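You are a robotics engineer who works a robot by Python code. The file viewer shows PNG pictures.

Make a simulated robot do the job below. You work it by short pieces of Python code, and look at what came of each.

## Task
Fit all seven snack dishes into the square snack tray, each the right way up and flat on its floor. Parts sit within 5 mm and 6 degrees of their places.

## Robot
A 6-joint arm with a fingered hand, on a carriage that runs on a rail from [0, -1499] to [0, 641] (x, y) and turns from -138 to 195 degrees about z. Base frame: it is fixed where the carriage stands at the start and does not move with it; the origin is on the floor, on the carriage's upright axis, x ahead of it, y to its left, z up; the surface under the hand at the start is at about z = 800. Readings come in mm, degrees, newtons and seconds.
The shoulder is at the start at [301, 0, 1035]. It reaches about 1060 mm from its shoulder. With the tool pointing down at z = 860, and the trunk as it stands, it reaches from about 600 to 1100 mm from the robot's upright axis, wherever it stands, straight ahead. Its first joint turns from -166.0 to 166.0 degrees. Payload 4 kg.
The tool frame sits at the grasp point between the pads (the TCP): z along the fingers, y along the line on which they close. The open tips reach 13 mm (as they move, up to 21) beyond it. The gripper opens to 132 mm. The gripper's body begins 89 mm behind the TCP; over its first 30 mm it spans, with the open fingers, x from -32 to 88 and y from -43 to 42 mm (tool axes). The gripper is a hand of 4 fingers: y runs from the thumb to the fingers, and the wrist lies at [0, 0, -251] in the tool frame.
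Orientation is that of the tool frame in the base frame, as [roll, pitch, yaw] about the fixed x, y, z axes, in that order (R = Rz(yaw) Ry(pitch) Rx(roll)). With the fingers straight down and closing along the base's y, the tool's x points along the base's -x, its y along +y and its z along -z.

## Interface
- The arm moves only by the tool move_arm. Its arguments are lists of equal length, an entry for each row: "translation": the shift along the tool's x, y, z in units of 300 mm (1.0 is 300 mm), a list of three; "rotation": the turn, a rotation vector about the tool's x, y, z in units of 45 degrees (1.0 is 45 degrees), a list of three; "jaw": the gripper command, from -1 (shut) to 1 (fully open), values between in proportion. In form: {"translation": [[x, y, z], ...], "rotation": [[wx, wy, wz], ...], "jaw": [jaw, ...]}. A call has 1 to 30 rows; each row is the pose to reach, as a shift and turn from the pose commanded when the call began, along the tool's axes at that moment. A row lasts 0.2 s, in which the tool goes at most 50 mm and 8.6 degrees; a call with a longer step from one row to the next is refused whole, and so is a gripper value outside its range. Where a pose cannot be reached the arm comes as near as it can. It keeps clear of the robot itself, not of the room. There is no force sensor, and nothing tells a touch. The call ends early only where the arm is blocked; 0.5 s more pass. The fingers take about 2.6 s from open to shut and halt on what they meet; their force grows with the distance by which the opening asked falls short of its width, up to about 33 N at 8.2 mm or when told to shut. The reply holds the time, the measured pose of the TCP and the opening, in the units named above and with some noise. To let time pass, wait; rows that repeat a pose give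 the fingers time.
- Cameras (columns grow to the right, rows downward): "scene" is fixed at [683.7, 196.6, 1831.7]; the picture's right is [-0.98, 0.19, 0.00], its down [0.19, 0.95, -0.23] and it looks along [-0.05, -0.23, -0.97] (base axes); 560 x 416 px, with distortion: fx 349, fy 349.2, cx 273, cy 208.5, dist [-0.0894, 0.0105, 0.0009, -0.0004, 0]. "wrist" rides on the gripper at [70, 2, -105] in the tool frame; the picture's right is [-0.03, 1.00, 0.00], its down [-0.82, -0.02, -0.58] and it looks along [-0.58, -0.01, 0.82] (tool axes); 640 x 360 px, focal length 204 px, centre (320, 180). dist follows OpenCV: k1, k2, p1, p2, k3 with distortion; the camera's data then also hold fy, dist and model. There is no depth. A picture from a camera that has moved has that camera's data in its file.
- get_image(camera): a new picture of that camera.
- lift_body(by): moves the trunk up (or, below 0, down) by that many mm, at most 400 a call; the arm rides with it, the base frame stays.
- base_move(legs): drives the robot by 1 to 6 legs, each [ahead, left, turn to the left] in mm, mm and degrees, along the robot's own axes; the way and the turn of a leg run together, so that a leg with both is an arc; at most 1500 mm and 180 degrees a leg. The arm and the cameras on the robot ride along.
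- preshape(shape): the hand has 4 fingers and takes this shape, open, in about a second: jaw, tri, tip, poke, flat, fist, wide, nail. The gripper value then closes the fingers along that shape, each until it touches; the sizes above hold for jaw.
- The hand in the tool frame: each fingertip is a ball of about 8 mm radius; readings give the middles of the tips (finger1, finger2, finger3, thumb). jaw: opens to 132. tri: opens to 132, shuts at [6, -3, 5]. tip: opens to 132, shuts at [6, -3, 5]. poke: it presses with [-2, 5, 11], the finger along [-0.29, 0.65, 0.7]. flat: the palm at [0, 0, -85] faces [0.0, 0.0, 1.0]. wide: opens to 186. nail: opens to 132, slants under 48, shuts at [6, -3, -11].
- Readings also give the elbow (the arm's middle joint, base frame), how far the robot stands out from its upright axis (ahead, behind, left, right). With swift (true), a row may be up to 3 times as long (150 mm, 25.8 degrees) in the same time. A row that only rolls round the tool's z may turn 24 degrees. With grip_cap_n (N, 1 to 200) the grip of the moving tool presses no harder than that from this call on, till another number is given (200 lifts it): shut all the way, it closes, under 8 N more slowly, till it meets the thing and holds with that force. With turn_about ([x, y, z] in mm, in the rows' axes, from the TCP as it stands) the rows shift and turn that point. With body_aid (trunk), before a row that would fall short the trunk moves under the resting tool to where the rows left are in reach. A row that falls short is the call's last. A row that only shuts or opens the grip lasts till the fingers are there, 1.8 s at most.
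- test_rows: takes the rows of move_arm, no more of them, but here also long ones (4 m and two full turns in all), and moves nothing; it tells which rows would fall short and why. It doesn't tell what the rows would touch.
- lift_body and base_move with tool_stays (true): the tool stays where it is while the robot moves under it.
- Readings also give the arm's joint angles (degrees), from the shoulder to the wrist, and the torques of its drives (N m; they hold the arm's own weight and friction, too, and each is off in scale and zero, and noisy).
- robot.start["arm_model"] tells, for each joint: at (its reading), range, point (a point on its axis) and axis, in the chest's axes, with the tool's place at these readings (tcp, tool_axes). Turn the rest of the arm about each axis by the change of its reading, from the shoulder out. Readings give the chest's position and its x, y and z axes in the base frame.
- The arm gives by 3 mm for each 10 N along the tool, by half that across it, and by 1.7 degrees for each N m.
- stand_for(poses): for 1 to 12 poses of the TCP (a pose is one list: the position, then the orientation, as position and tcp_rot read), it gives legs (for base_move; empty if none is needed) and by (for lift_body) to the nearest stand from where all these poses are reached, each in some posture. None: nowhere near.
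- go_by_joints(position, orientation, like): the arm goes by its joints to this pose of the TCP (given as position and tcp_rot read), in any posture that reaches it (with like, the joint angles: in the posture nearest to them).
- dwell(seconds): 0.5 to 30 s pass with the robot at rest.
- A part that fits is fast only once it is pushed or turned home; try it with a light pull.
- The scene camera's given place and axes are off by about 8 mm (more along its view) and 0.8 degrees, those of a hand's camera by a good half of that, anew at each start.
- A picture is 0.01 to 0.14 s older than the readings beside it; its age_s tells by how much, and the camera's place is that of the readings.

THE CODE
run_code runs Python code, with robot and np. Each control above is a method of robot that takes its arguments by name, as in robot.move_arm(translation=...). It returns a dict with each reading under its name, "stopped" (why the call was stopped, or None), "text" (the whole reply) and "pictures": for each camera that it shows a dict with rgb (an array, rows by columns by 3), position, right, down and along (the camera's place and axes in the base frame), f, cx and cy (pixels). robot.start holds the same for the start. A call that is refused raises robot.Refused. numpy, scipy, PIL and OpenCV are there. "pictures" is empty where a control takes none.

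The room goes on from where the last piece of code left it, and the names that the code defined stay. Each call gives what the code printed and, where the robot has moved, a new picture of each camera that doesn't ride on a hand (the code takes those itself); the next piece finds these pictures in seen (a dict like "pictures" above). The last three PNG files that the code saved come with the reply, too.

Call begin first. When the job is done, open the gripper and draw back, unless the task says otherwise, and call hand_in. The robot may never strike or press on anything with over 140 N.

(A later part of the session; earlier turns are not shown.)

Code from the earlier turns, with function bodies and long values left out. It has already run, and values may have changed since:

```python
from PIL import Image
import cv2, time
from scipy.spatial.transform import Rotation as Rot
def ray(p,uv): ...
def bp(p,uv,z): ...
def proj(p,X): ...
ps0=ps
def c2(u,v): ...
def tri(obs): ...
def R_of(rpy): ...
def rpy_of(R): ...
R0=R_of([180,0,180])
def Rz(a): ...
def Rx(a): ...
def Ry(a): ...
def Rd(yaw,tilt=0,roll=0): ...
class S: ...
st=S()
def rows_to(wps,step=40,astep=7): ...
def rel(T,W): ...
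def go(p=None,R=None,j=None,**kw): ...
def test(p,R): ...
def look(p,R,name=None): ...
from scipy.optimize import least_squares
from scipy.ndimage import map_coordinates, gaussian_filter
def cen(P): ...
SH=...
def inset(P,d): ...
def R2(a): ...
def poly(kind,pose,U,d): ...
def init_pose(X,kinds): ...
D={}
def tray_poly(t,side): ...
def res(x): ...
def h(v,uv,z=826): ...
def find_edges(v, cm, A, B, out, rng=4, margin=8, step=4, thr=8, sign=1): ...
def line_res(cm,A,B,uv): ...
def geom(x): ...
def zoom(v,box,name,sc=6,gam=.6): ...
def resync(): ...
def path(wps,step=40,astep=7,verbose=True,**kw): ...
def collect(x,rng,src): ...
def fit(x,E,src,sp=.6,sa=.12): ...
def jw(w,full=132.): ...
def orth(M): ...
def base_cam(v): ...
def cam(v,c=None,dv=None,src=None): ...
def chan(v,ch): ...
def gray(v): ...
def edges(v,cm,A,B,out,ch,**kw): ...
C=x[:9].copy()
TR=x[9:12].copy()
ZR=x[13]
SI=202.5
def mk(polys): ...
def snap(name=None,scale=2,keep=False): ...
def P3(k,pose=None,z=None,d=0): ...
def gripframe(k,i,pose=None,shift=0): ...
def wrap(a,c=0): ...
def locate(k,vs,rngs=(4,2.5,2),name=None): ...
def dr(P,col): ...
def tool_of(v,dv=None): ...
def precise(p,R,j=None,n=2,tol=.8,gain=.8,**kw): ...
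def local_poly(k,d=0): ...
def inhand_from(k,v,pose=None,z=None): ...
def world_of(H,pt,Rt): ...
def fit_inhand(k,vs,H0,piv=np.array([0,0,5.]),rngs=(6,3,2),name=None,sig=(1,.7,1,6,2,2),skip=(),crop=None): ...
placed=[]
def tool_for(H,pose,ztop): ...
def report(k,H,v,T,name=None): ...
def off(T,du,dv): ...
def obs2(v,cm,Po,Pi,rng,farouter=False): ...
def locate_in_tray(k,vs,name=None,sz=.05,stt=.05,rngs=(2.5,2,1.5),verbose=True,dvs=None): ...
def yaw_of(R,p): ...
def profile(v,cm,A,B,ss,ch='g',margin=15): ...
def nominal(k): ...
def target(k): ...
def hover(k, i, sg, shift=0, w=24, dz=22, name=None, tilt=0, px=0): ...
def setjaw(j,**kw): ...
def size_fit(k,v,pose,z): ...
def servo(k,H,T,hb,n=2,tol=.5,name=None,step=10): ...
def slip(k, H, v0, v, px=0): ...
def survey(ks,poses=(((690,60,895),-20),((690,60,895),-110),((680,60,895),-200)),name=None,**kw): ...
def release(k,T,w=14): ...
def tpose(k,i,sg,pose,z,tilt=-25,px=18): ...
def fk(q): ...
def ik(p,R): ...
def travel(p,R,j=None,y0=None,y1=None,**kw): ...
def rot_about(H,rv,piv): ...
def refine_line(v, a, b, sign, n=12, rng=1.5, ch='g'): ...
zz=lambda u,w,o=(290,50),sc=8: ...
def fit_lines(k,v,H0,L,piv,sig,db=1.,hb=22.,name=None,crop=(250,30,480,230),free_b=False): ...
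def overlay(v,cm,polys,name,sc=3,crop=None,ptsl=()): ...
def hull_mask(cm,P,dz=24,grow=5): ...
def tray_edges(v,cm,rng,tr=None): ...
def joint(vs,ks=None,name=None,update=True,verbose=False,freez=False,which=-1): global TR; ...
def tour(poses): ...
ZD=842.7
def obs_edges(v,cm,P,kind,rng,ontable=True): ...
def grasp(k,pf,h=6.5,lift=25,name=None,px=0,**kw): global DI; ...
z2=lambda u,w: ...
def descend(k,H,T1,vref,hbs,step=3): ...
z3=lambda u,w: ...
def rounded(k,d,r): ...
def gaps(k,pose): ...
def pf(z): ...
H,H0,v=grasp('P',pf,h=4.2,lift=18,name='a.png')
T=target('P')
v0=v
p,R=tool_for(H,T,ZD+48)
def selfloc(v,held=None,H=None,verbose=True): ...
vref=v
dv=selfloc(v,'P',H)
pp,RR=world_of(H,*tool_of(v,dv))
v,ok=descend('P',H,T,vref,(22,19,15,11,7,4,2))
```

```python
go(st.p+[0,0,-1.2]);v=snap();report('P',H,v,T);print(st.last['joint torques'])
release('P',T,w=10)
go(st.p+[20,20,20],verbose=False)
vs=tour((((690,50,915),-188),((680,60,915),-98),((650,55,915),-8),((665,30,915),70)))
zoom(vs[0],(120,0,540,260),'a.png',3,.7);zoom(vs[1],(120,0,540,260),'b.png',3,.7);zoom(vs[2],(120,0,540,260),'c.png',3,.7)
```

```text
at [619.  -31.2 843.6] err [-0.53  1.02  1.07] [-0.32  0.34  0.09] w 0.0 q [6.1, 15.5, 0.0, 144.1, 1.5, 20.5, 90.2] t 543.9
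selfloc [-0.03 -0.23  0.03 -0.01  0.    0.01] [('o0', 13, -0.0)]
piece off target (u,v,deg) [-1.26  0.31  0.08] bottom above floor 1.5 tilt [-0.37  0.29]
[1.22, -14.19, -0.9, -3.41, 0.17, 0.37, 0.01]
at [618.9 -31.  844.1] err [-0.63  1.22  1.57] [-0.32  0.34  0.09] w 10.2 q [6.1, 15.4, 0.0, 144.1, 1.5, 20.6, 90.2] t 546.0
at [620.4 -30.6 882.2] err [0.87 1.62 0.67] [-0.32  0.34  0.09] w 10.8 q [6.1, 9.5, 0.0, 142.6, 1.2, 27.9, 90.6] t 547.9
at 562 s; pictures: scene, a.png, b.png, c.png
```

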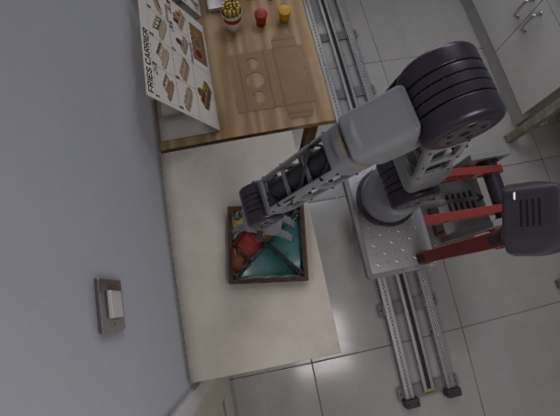

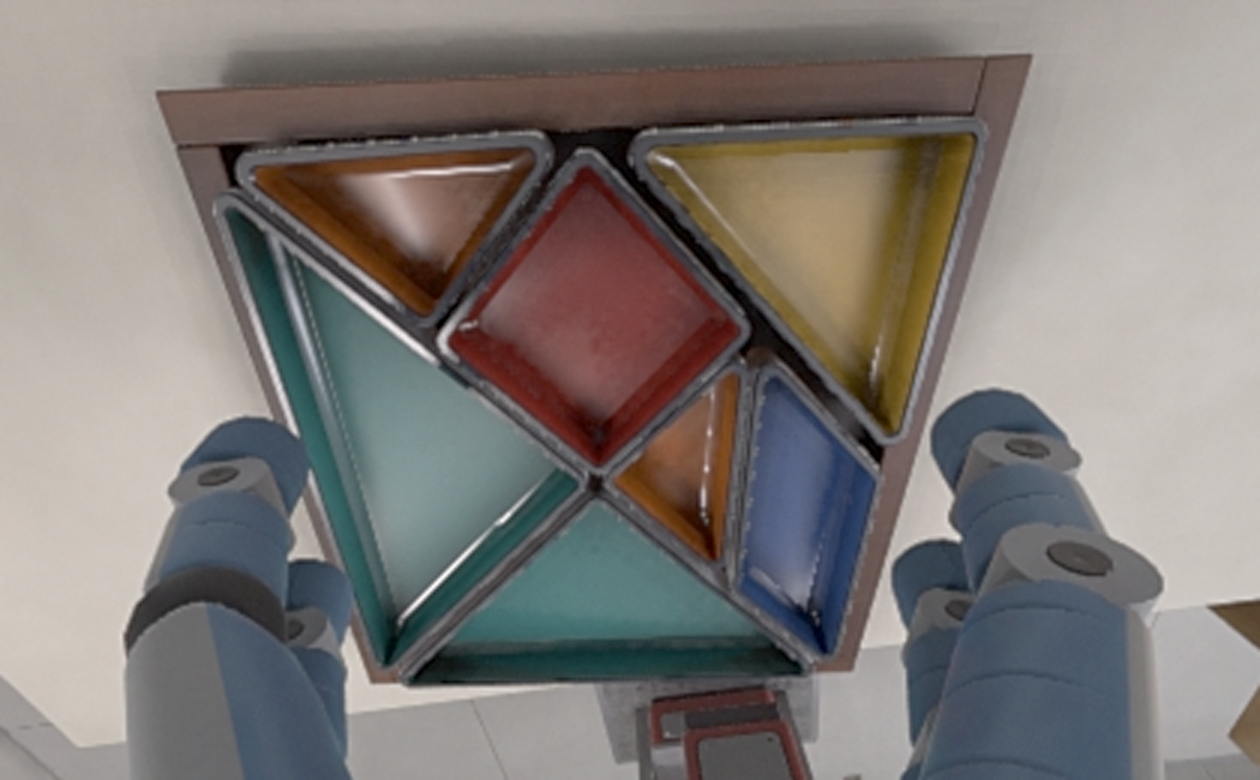

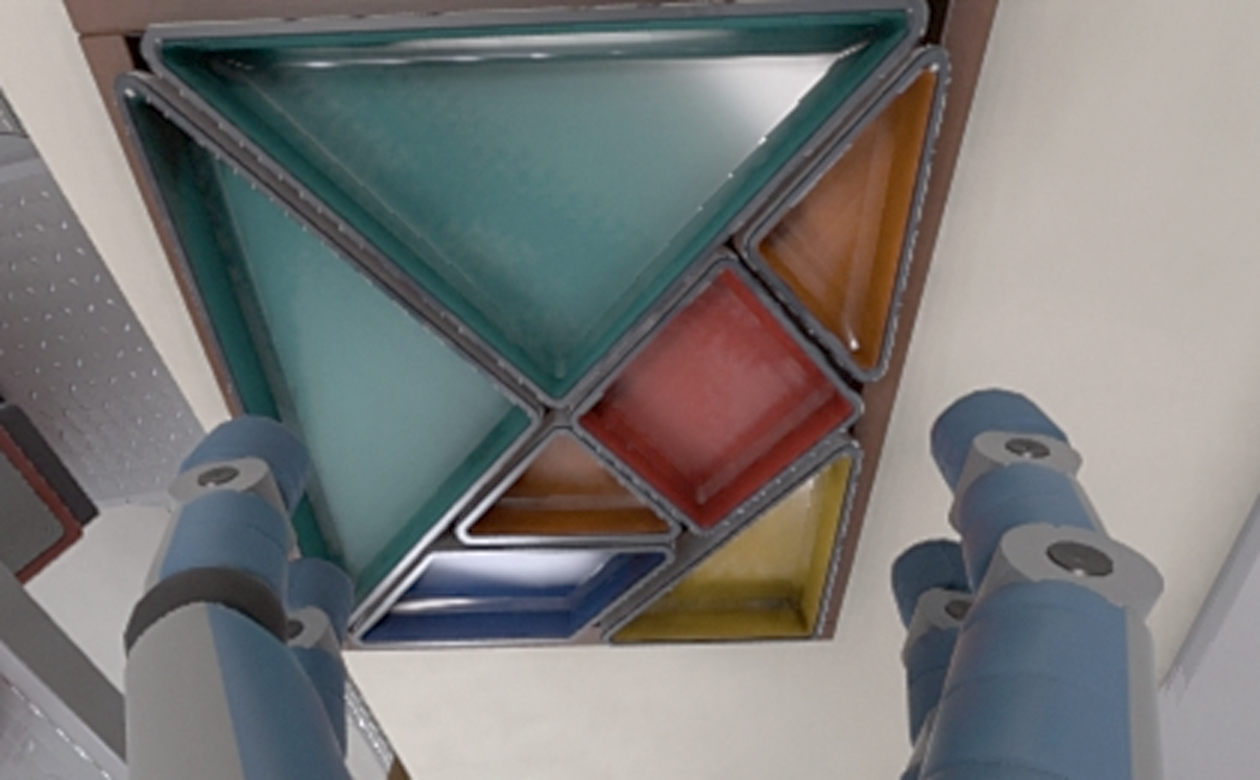

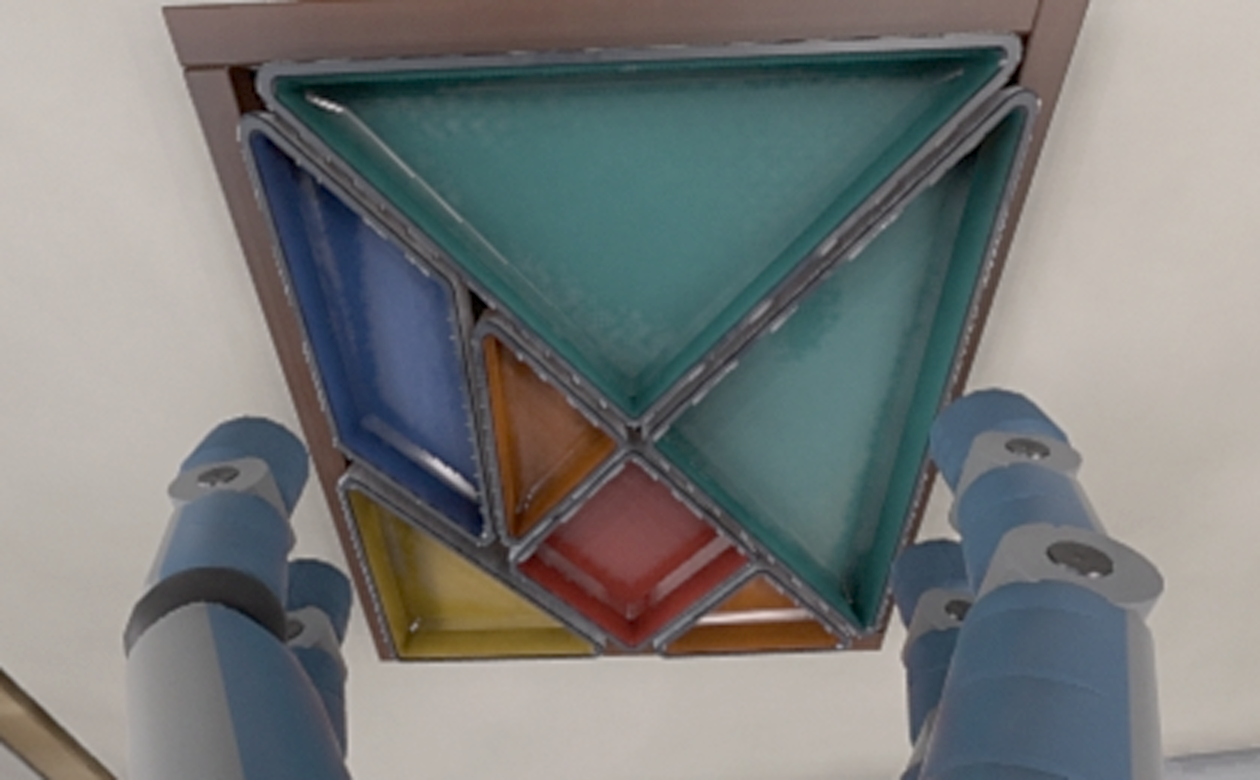

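```python
vs+=tour((((700,100,900),30),((690,110,900),-50),((660,100,900),-140),((640,30,900),-220)))
D['P']['pose']=off(nominal('P'),-1.2,.4)
dvs=[selfloc(v,verbose=False) for v in vs];cms=[cam(v,C,d) for v,d in zip(vs,dvs)]
for v in vs:
    lab=cv2.cvtColor(v['rgb'],cv2.COLOR_RGB2LAB).astype(float);v['lab']=lab
for k in placed:
    pose=D[k]['pose'];q0=np.r_[pose,ZD,0,0,2.6];q=q0.copy();n=len(SH[D[k]['kind']])
    def PW(q): return local_poly(k,q[6])@(Rot.from_rotvec(np.radians([q[4],q[5],0])).as_matrix()@Rz(q[2])).T+np.r_[q[:2],q[3]]
    dirn={'L':(-1,0),'M':(0,1),'s':(.6,.8),'Q':(.9,.4),'Pa':(.3,-.95)}[D[k]['kind']]
    for rng in(2.5,2):
        E=[];P=PW(q)
        for j,v in enumerate(vs):
            v['c']=gaussian_filter(-((v['lab'][...,1]-128)*dirn[0]+(v['lab'][...,2]-128)*dirn[1]),.5)
            for i in range(n):
                A,B=P[i],P[(i+1)%n];e=(B-A)/np.linalg.norm(B-A);uv=edges(v,cms[j],A,B,np.cross(e,[0,0,1.]),'c',rng=rng,margin=8,step=3,thr=2)
                if len(uv)>=4: E.append((j,i,uv))
        def res(q):
            P=PW(q);return np.concatenate([line_res(cms[j],P[i],P[(i+1)%n],uv)/.6 for j,i,uv in E]+[(q-q0)/[5,5,5,5,5,5,1]])
        o=least_squares(res,q,loss='soft_l1');q=o.x
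    N=nominal(k);d=(q[:2]-N[:2])@R2(TR[2]);print(k,'off',d,'|%.1f| mm'%np.linalg.norm(d),'%.1f deg'%wrap(q[2]-N[2]),'rim z %.1f'%q[3],'tilt',q[4:6],'wt %.1f'%q[6],len(E))
# rectified mean top view with the nominal tangram
sc=4;uu,ww=np.meshgrid(np.arange(-118*sc,118*sc)/sc,np.arange(118*sc,-118*sc,-1)/sc);X=np.c_[np.c_[uu.ravel(),ww.ravel()]@R2(TR[2]).T+TR[:2],np.full(uu.size,ZD)]
acc=np.zeros(uu.shape+(3,));wt=np.zeros(uu.shape)
for v,cm in zip(vs,cms):
    uv=proj(cm,X).astype(np.float32).reshape(uu.shape+(2,));im=cv2.remap(v['rgb'],uv[...,0],uv[...,1],cv2.INTER_CUBIC);m=cv2.remap(1-v['mask'],uv[...,0],uv[...,1],cv2.INTER_NEAREST)
    acc+=im*m[...,None];wt+=m
im=np.clip((acc/np.maximum(wt,1)[...,None]/255)**.7*280,0,255).astype(np.uint8)
for k in placed: cv2.polylines(im,[np.int32((((P3(k,nominal(k))[:,:2]-TR[:2])@R2(TR[2]))*[sc,-sc]+118*sc)*16)],True,(0,255,0),1,cv2.LINE_AA,4)
Image.fromarray(im).save('a.png')
```

```text
L1 off [0.69 2.11] |2.2| mm 0.1 deg rim z 843.7 tilt [-0.56  0.05] wt 2.5 23
L2 off [-1.91  1.86] |2.7| mm 0.1 deg rim z 843.5 tilt [ 0.19 -0.14] wt 2.4 23
s2 off [1.63 0.98] |1.9| mm 1.5 deg rim z 843.7 tilt [0.01 1.28] wt 2.7 24
M off [ 1.66 -1.39] |2.2| mm 0.3 deg rim z 843.6 tilt [0.88 0.45] wt 2.5 22
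Q off [0.55 1.31] |1.4| mm 0.3 deg rim z 843.4 tilt [0.29 0.66] wt 2.5 32
s1 off [1.17 2.47] |2.7| mm -0.4 deg rim z 843.5 tilt [ 2.83 -0.48] wt 2.7 24
P off [-0.65  1.63] |1.8| mm 0.3 deg rim z 843.2 tilt [0.53 0.15] wt 2.3 27
at 574 s; pictures: scene, a.png
```

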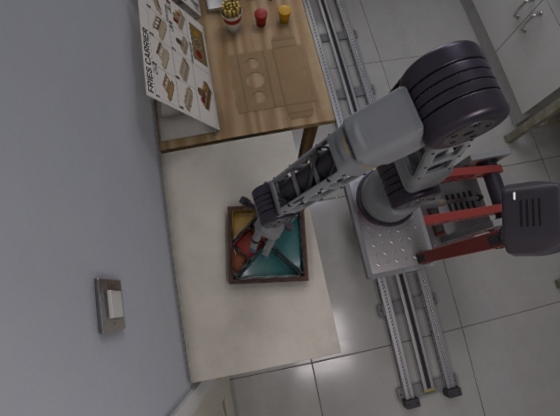

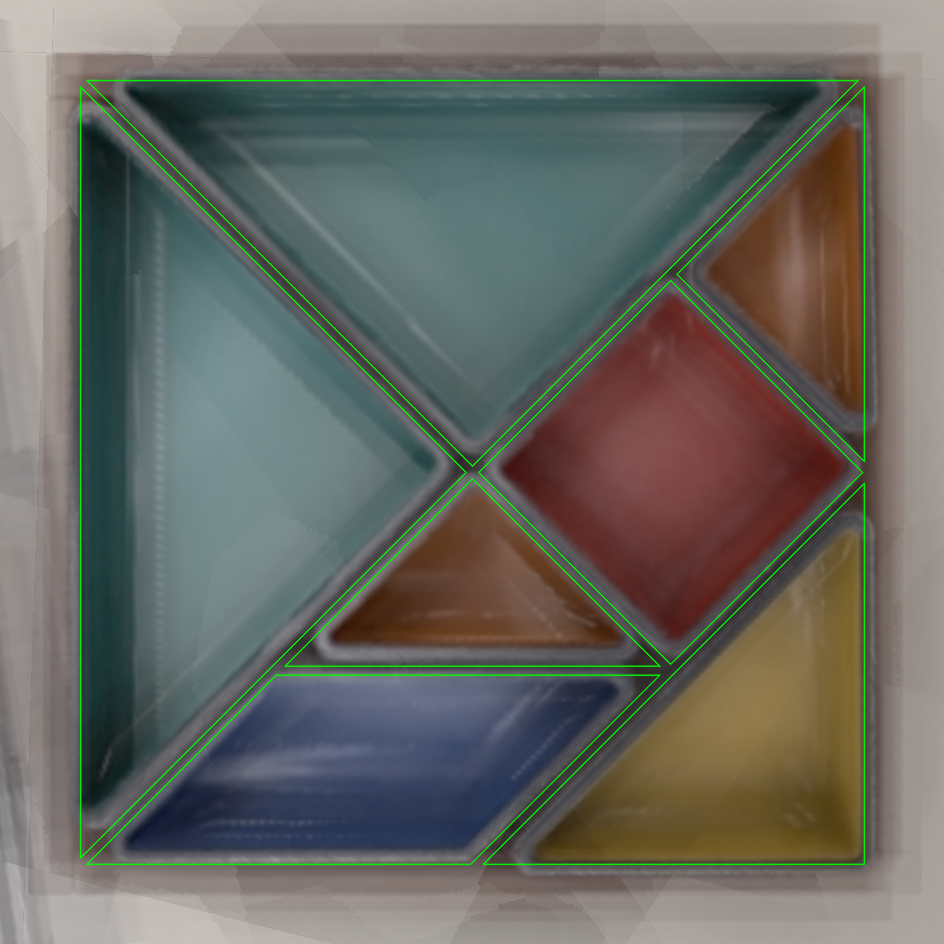

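```python
D['s1']['pose']=off(nominal('s1'),1.1,2.4);D['P']['pose']=off(nominal('P'),-.65,1.6);D['Q']['pose']=off(nominal('Q'),.55,1.3)
cs=D['s1']['pose'][:2];vl=[]
for y,y0,y1,tl in((-230,-220,-230,-25),(-188,-230,-188,-25),(-143,-188,-143,-25),(-98,-143,-98,-25),(-53,-98,-53,-12),(10,-53,10,0),(60,10,60,-10)):
    R=Rd(y,tl);xd=R[:2,0]/np.linalg.norm(R[:2,0]);p=np.r_[cs-xd*(30 if tl<-20 else 10),876];qq=ik(p,R)
    if qq[3]>145 or abs(qq[5])<12: print('skip',y,qq);continue
    travel(p,R,y0=y0,y1=y1,verbose=False);vl.append(snap());print(y,st.last['joint angles'])
travel((680,40,920),Rd(0))
for j,nm in((1,'a.png'),(3,'b.png'),(0,'c.png')): zoom(vl[j],(200,20,460,220),nm,5,.7)
cml=[cam(v,C,selfloc(v,verbose=False)) for v in vl]
for v in vl: v['lab']=cv2.cvtColor(v['rgb'],cv2.COLOR_RGB2LAB).astype(float)
def tiltfit(k,vs,cms):
    pose=D[k]['pose'];q0=np.r_[pose,843.5,0,0,2.6];q=q0.copy();n=len(SH[D[k]['kind']])
    def PW(q): return local_poly(k,q[6])@(Rot.from_rotvec(np.radians([q[4],q[5],0])).as_matrix()@Rz(q[2])).T+np.r_[q[:2],q[3]]
    dirn={'L':(-1,0),'M':(0,1),'s':(.6,.8),'Q':(.9,.4),'Pa':(.3,-.95)}[D[k]['kind']]
    for rng in(2.5,2):
        E=[];P=PW(q)
        for j,v in enumerate(vs):
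            v['c']=gaussian_filter(-((v['lab'][...,1]-128)*dirn[0]+(v['lab'][...,2]-128)*dirn[1]),.5)
            for i in range(n):
                A,B=P[i],P[(i+1)%n];e=(B-A)/np.linalg.norm(B-A);uv=edges(v,cms[j],A,B,np.cross(e,[0,0,1.]),'c',rng=rng,margin=8,step=3,thr=2)
                if len(uv)>=4: E.append((j,i,uv))
        def res(q):
            P=PW(q);return np.concatenate([line_res(cms[j],P[i],P[(i+1)%n],uv)/.6 for j,i,uv in E]+[(q-q0)/[5,5,5,5,5,5,1]])
        o=least_squares(res,q,loss='soft_l1');q=o.x
    N=nominal(k);d=(q[:2]-N[:2])@R2(TR[2]);print(k,'off',d,'%.1f deg'%wrap(q[2]-N[2]),'rim z %.1f'%q[3],'tilt',q[4:6],'corner z',PW(q)[:,2],len(E))
for k in('s1','Q','P'): tiltfit(k,vl,cml)
```

```text
-230 [4.2, 21.8, 0.0, 129.5, 23.3, 49.2, 117.4]
-188 [-2.4, 24.0, 0.0, 125.2, 5.3, 55.8, 96.7]
-143 [-10.0, 23.3, 0.0, 126.6, -13.6, 53.8, 73.3]
-98 [-15.7, 19.7, 0.0, 133.6, -34.5, 43.2, 52.6]
-53 [-10.7, 13.0, 0.0, 140.1, -27.7, 24.1, -1.3]
10 [-4.8, 15.2, 0.0, 135.1, -0.2, 30.0, -94.8]
60 [-0.1, 13.1, 0.0, 139.5, 20.8, 24.0, -168.6]
at [680.4  41.7 919.3] err [ 0.4  1.7 -0.7] [-0.4  0.2 -0.4] w 132.1 q [-6.3, 11.2, 0.0, 131.1, -0.5, 38.0, -82.9] t 592.7
s1 off [0.73 2.61] -0.2 deg rim z 843.4 tilt [ 0.25 -0.17] corner z [843.2  843.38 843.48] 21
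Q off [0.28 1.5 ] 0.5 deg rim z 843.1 tilt [-0.1   0.32] corner z [842.88 843.01 843.36 843.23] 24
P off [-0.92  1.68] 0.5 deg rim z 843.1 tilt [ 0.3  -0.13] corner z [842.85 842.99 843.29 843.15] 27
at 593 s; pictures: scene, a.png, b.png, c.png
```

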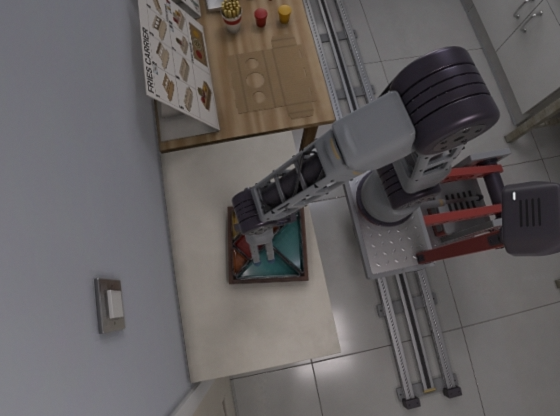

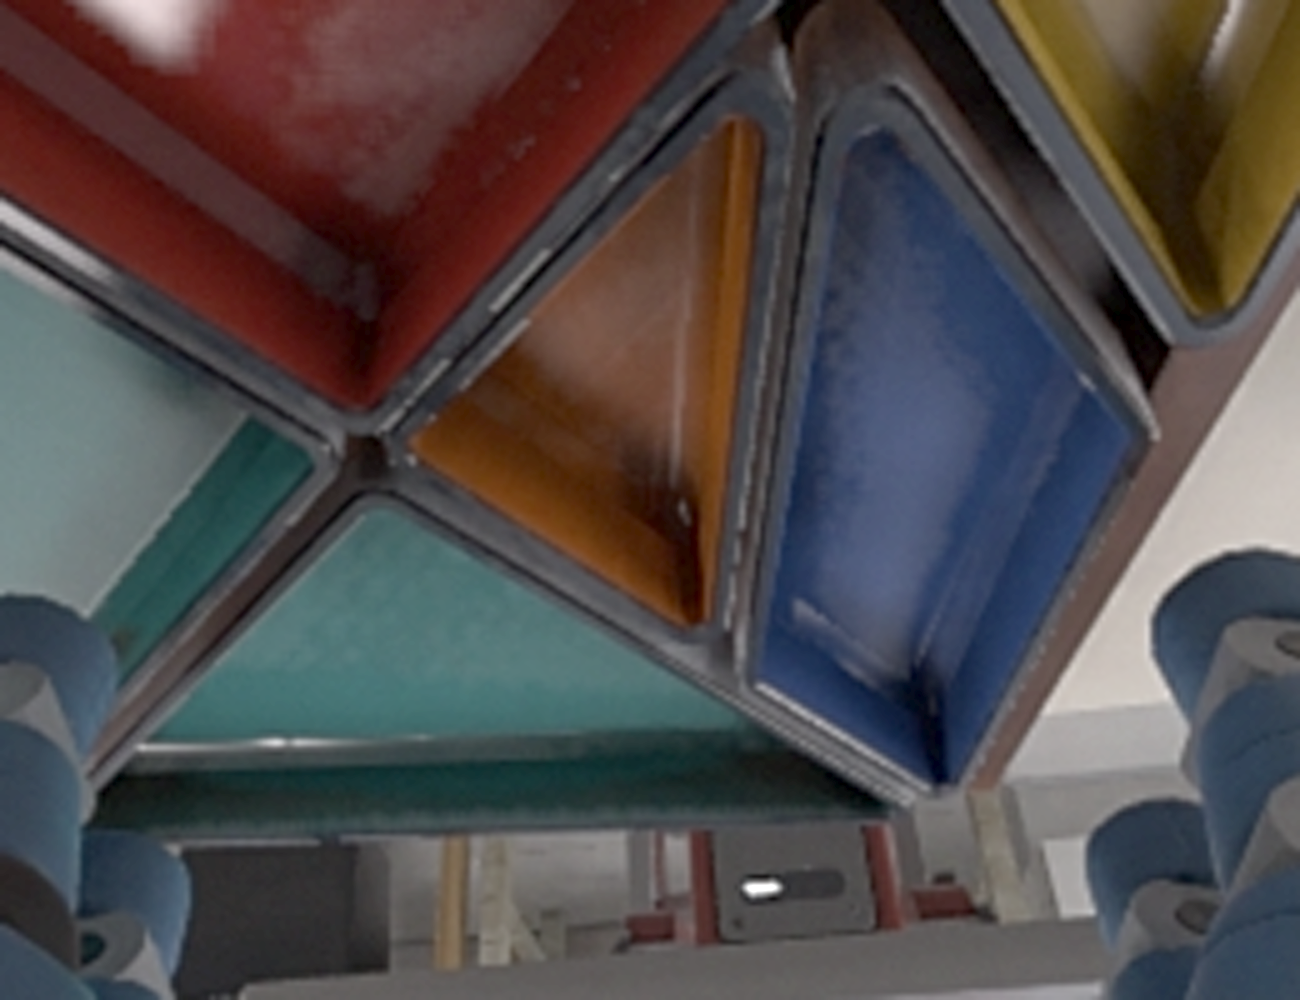

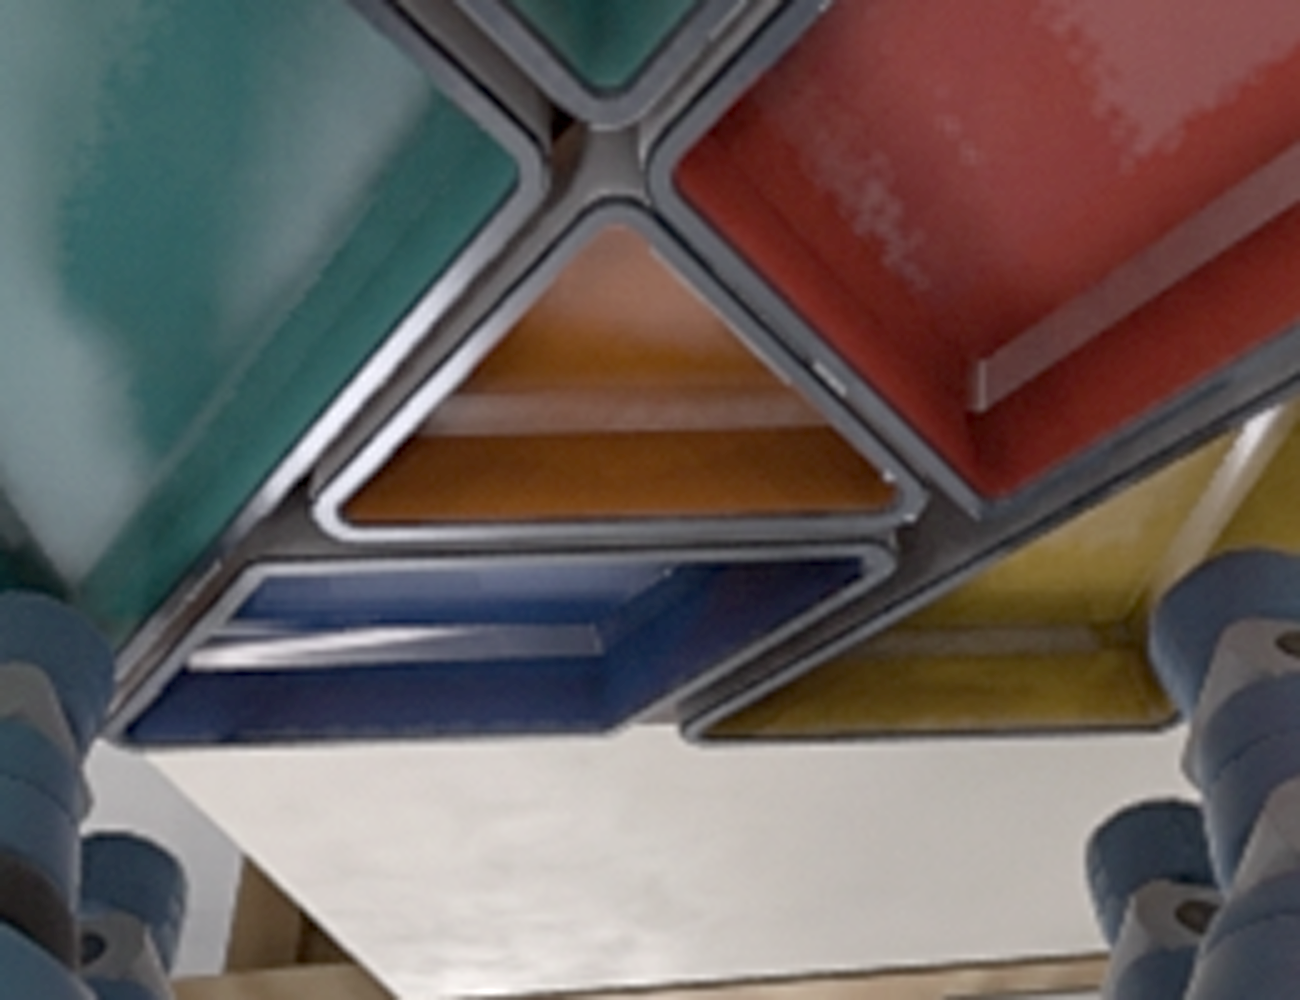

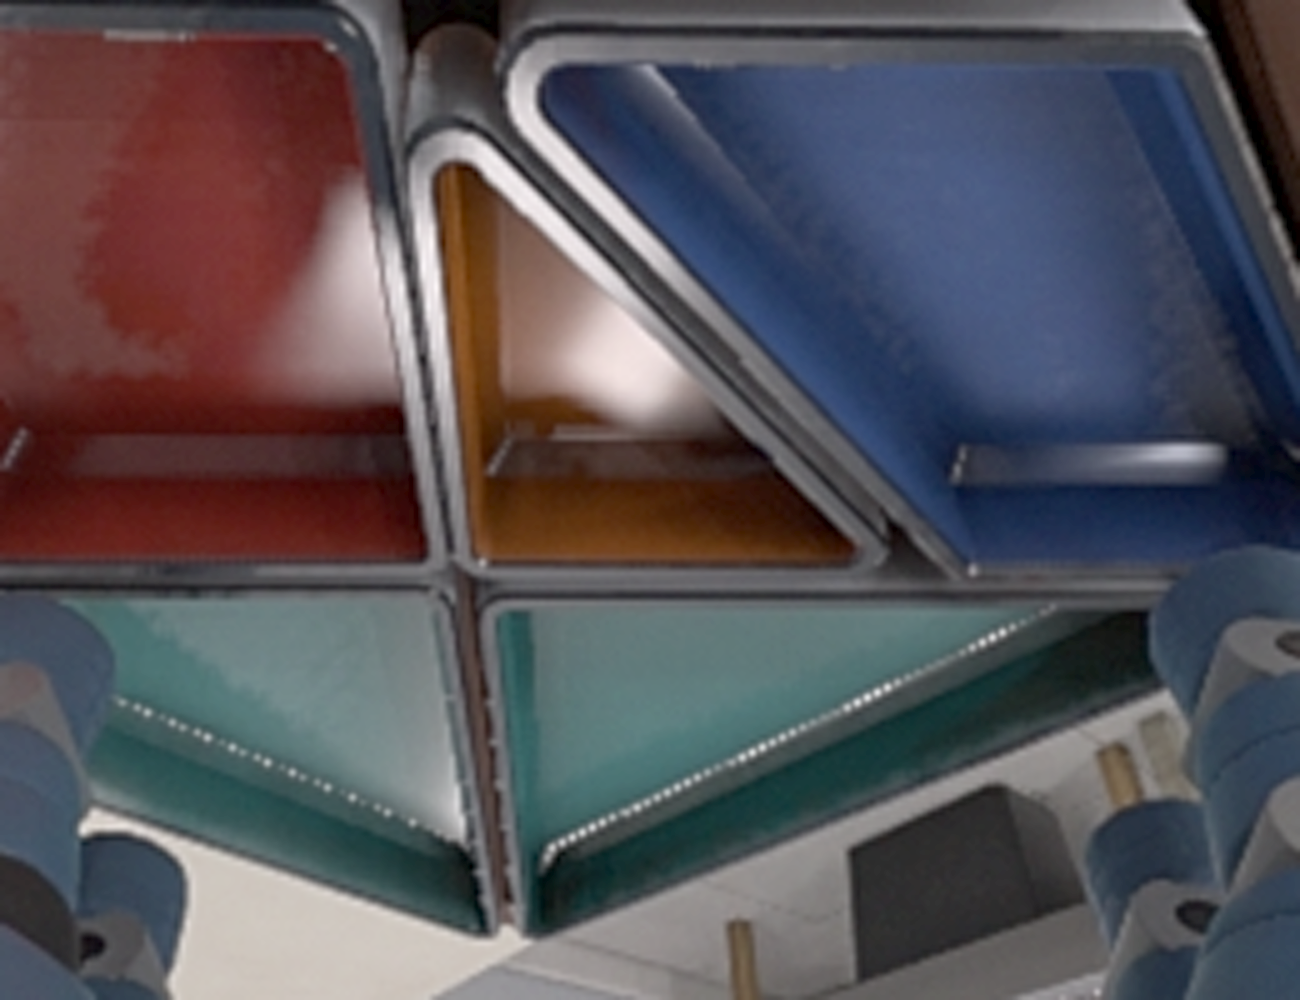

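```python
go((680,20,1020),R0,1);go((660,-200,1100),R0,1);go((656,-362,1120),R0,1)
robot.dwell(seconds=2)
pe=robot.get_image(camera='scene')['pictures']['scene']
a=np.hstack([ps0['rgb'][0:400,80:360],pe['rgb'][0:400,80:360]]);Image.fromarray(a).resize((1400,1000),Image.BICUBIC).save('a.png');print(st.last['width'])
```

```text
at [ 681.2   20.5 1019.4] err [ 1.2  0.5 -0.6] [-0.2  0.2 -0.2] w 132.1 q [-3.3, 1.7, 0.0, 123.9, -0.3, 54.5, -86.3] t 593.8
at [ 659.8 -200.1 1100.2] err [-0.2 -0.1  0.2] [-0.2  0.2 -0.2] w 132.1 q [29.0, 1.1, 0.0, 111.3, -0.2, 67.6, -118.7] t 595.4
at [ 655.2 -363.7 1121.2] err [-0.8 -1.7  1.2] [-0.1  0.2 -0.1] w 132.1 q [45.6, 13.1, 0.0, 93.0, -0.1, 74.0, -135.5] t 596.8
132.1
at 599 s; pictures: scene, a.png
```

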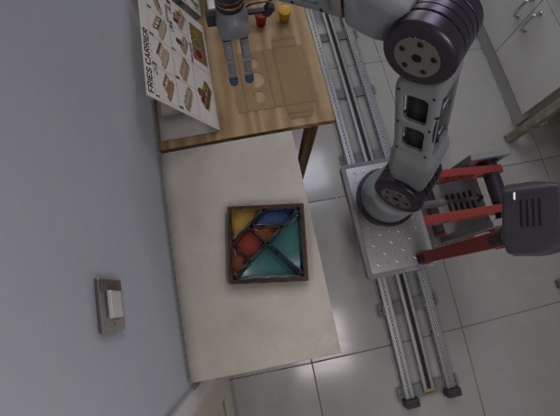

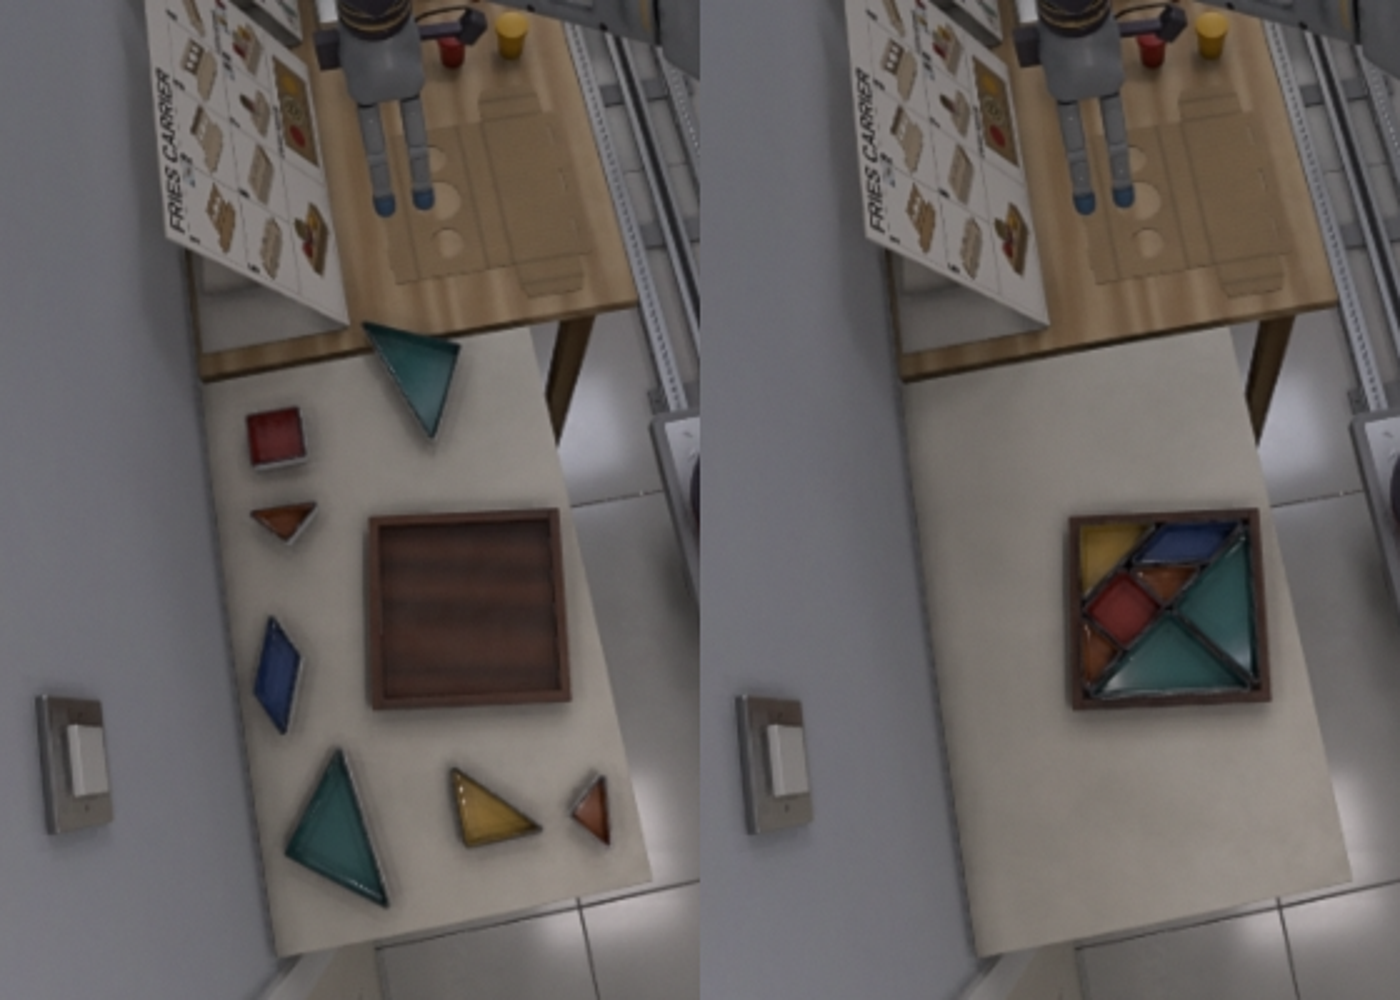

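Request:
hand_in()

```text
Handed in.
```

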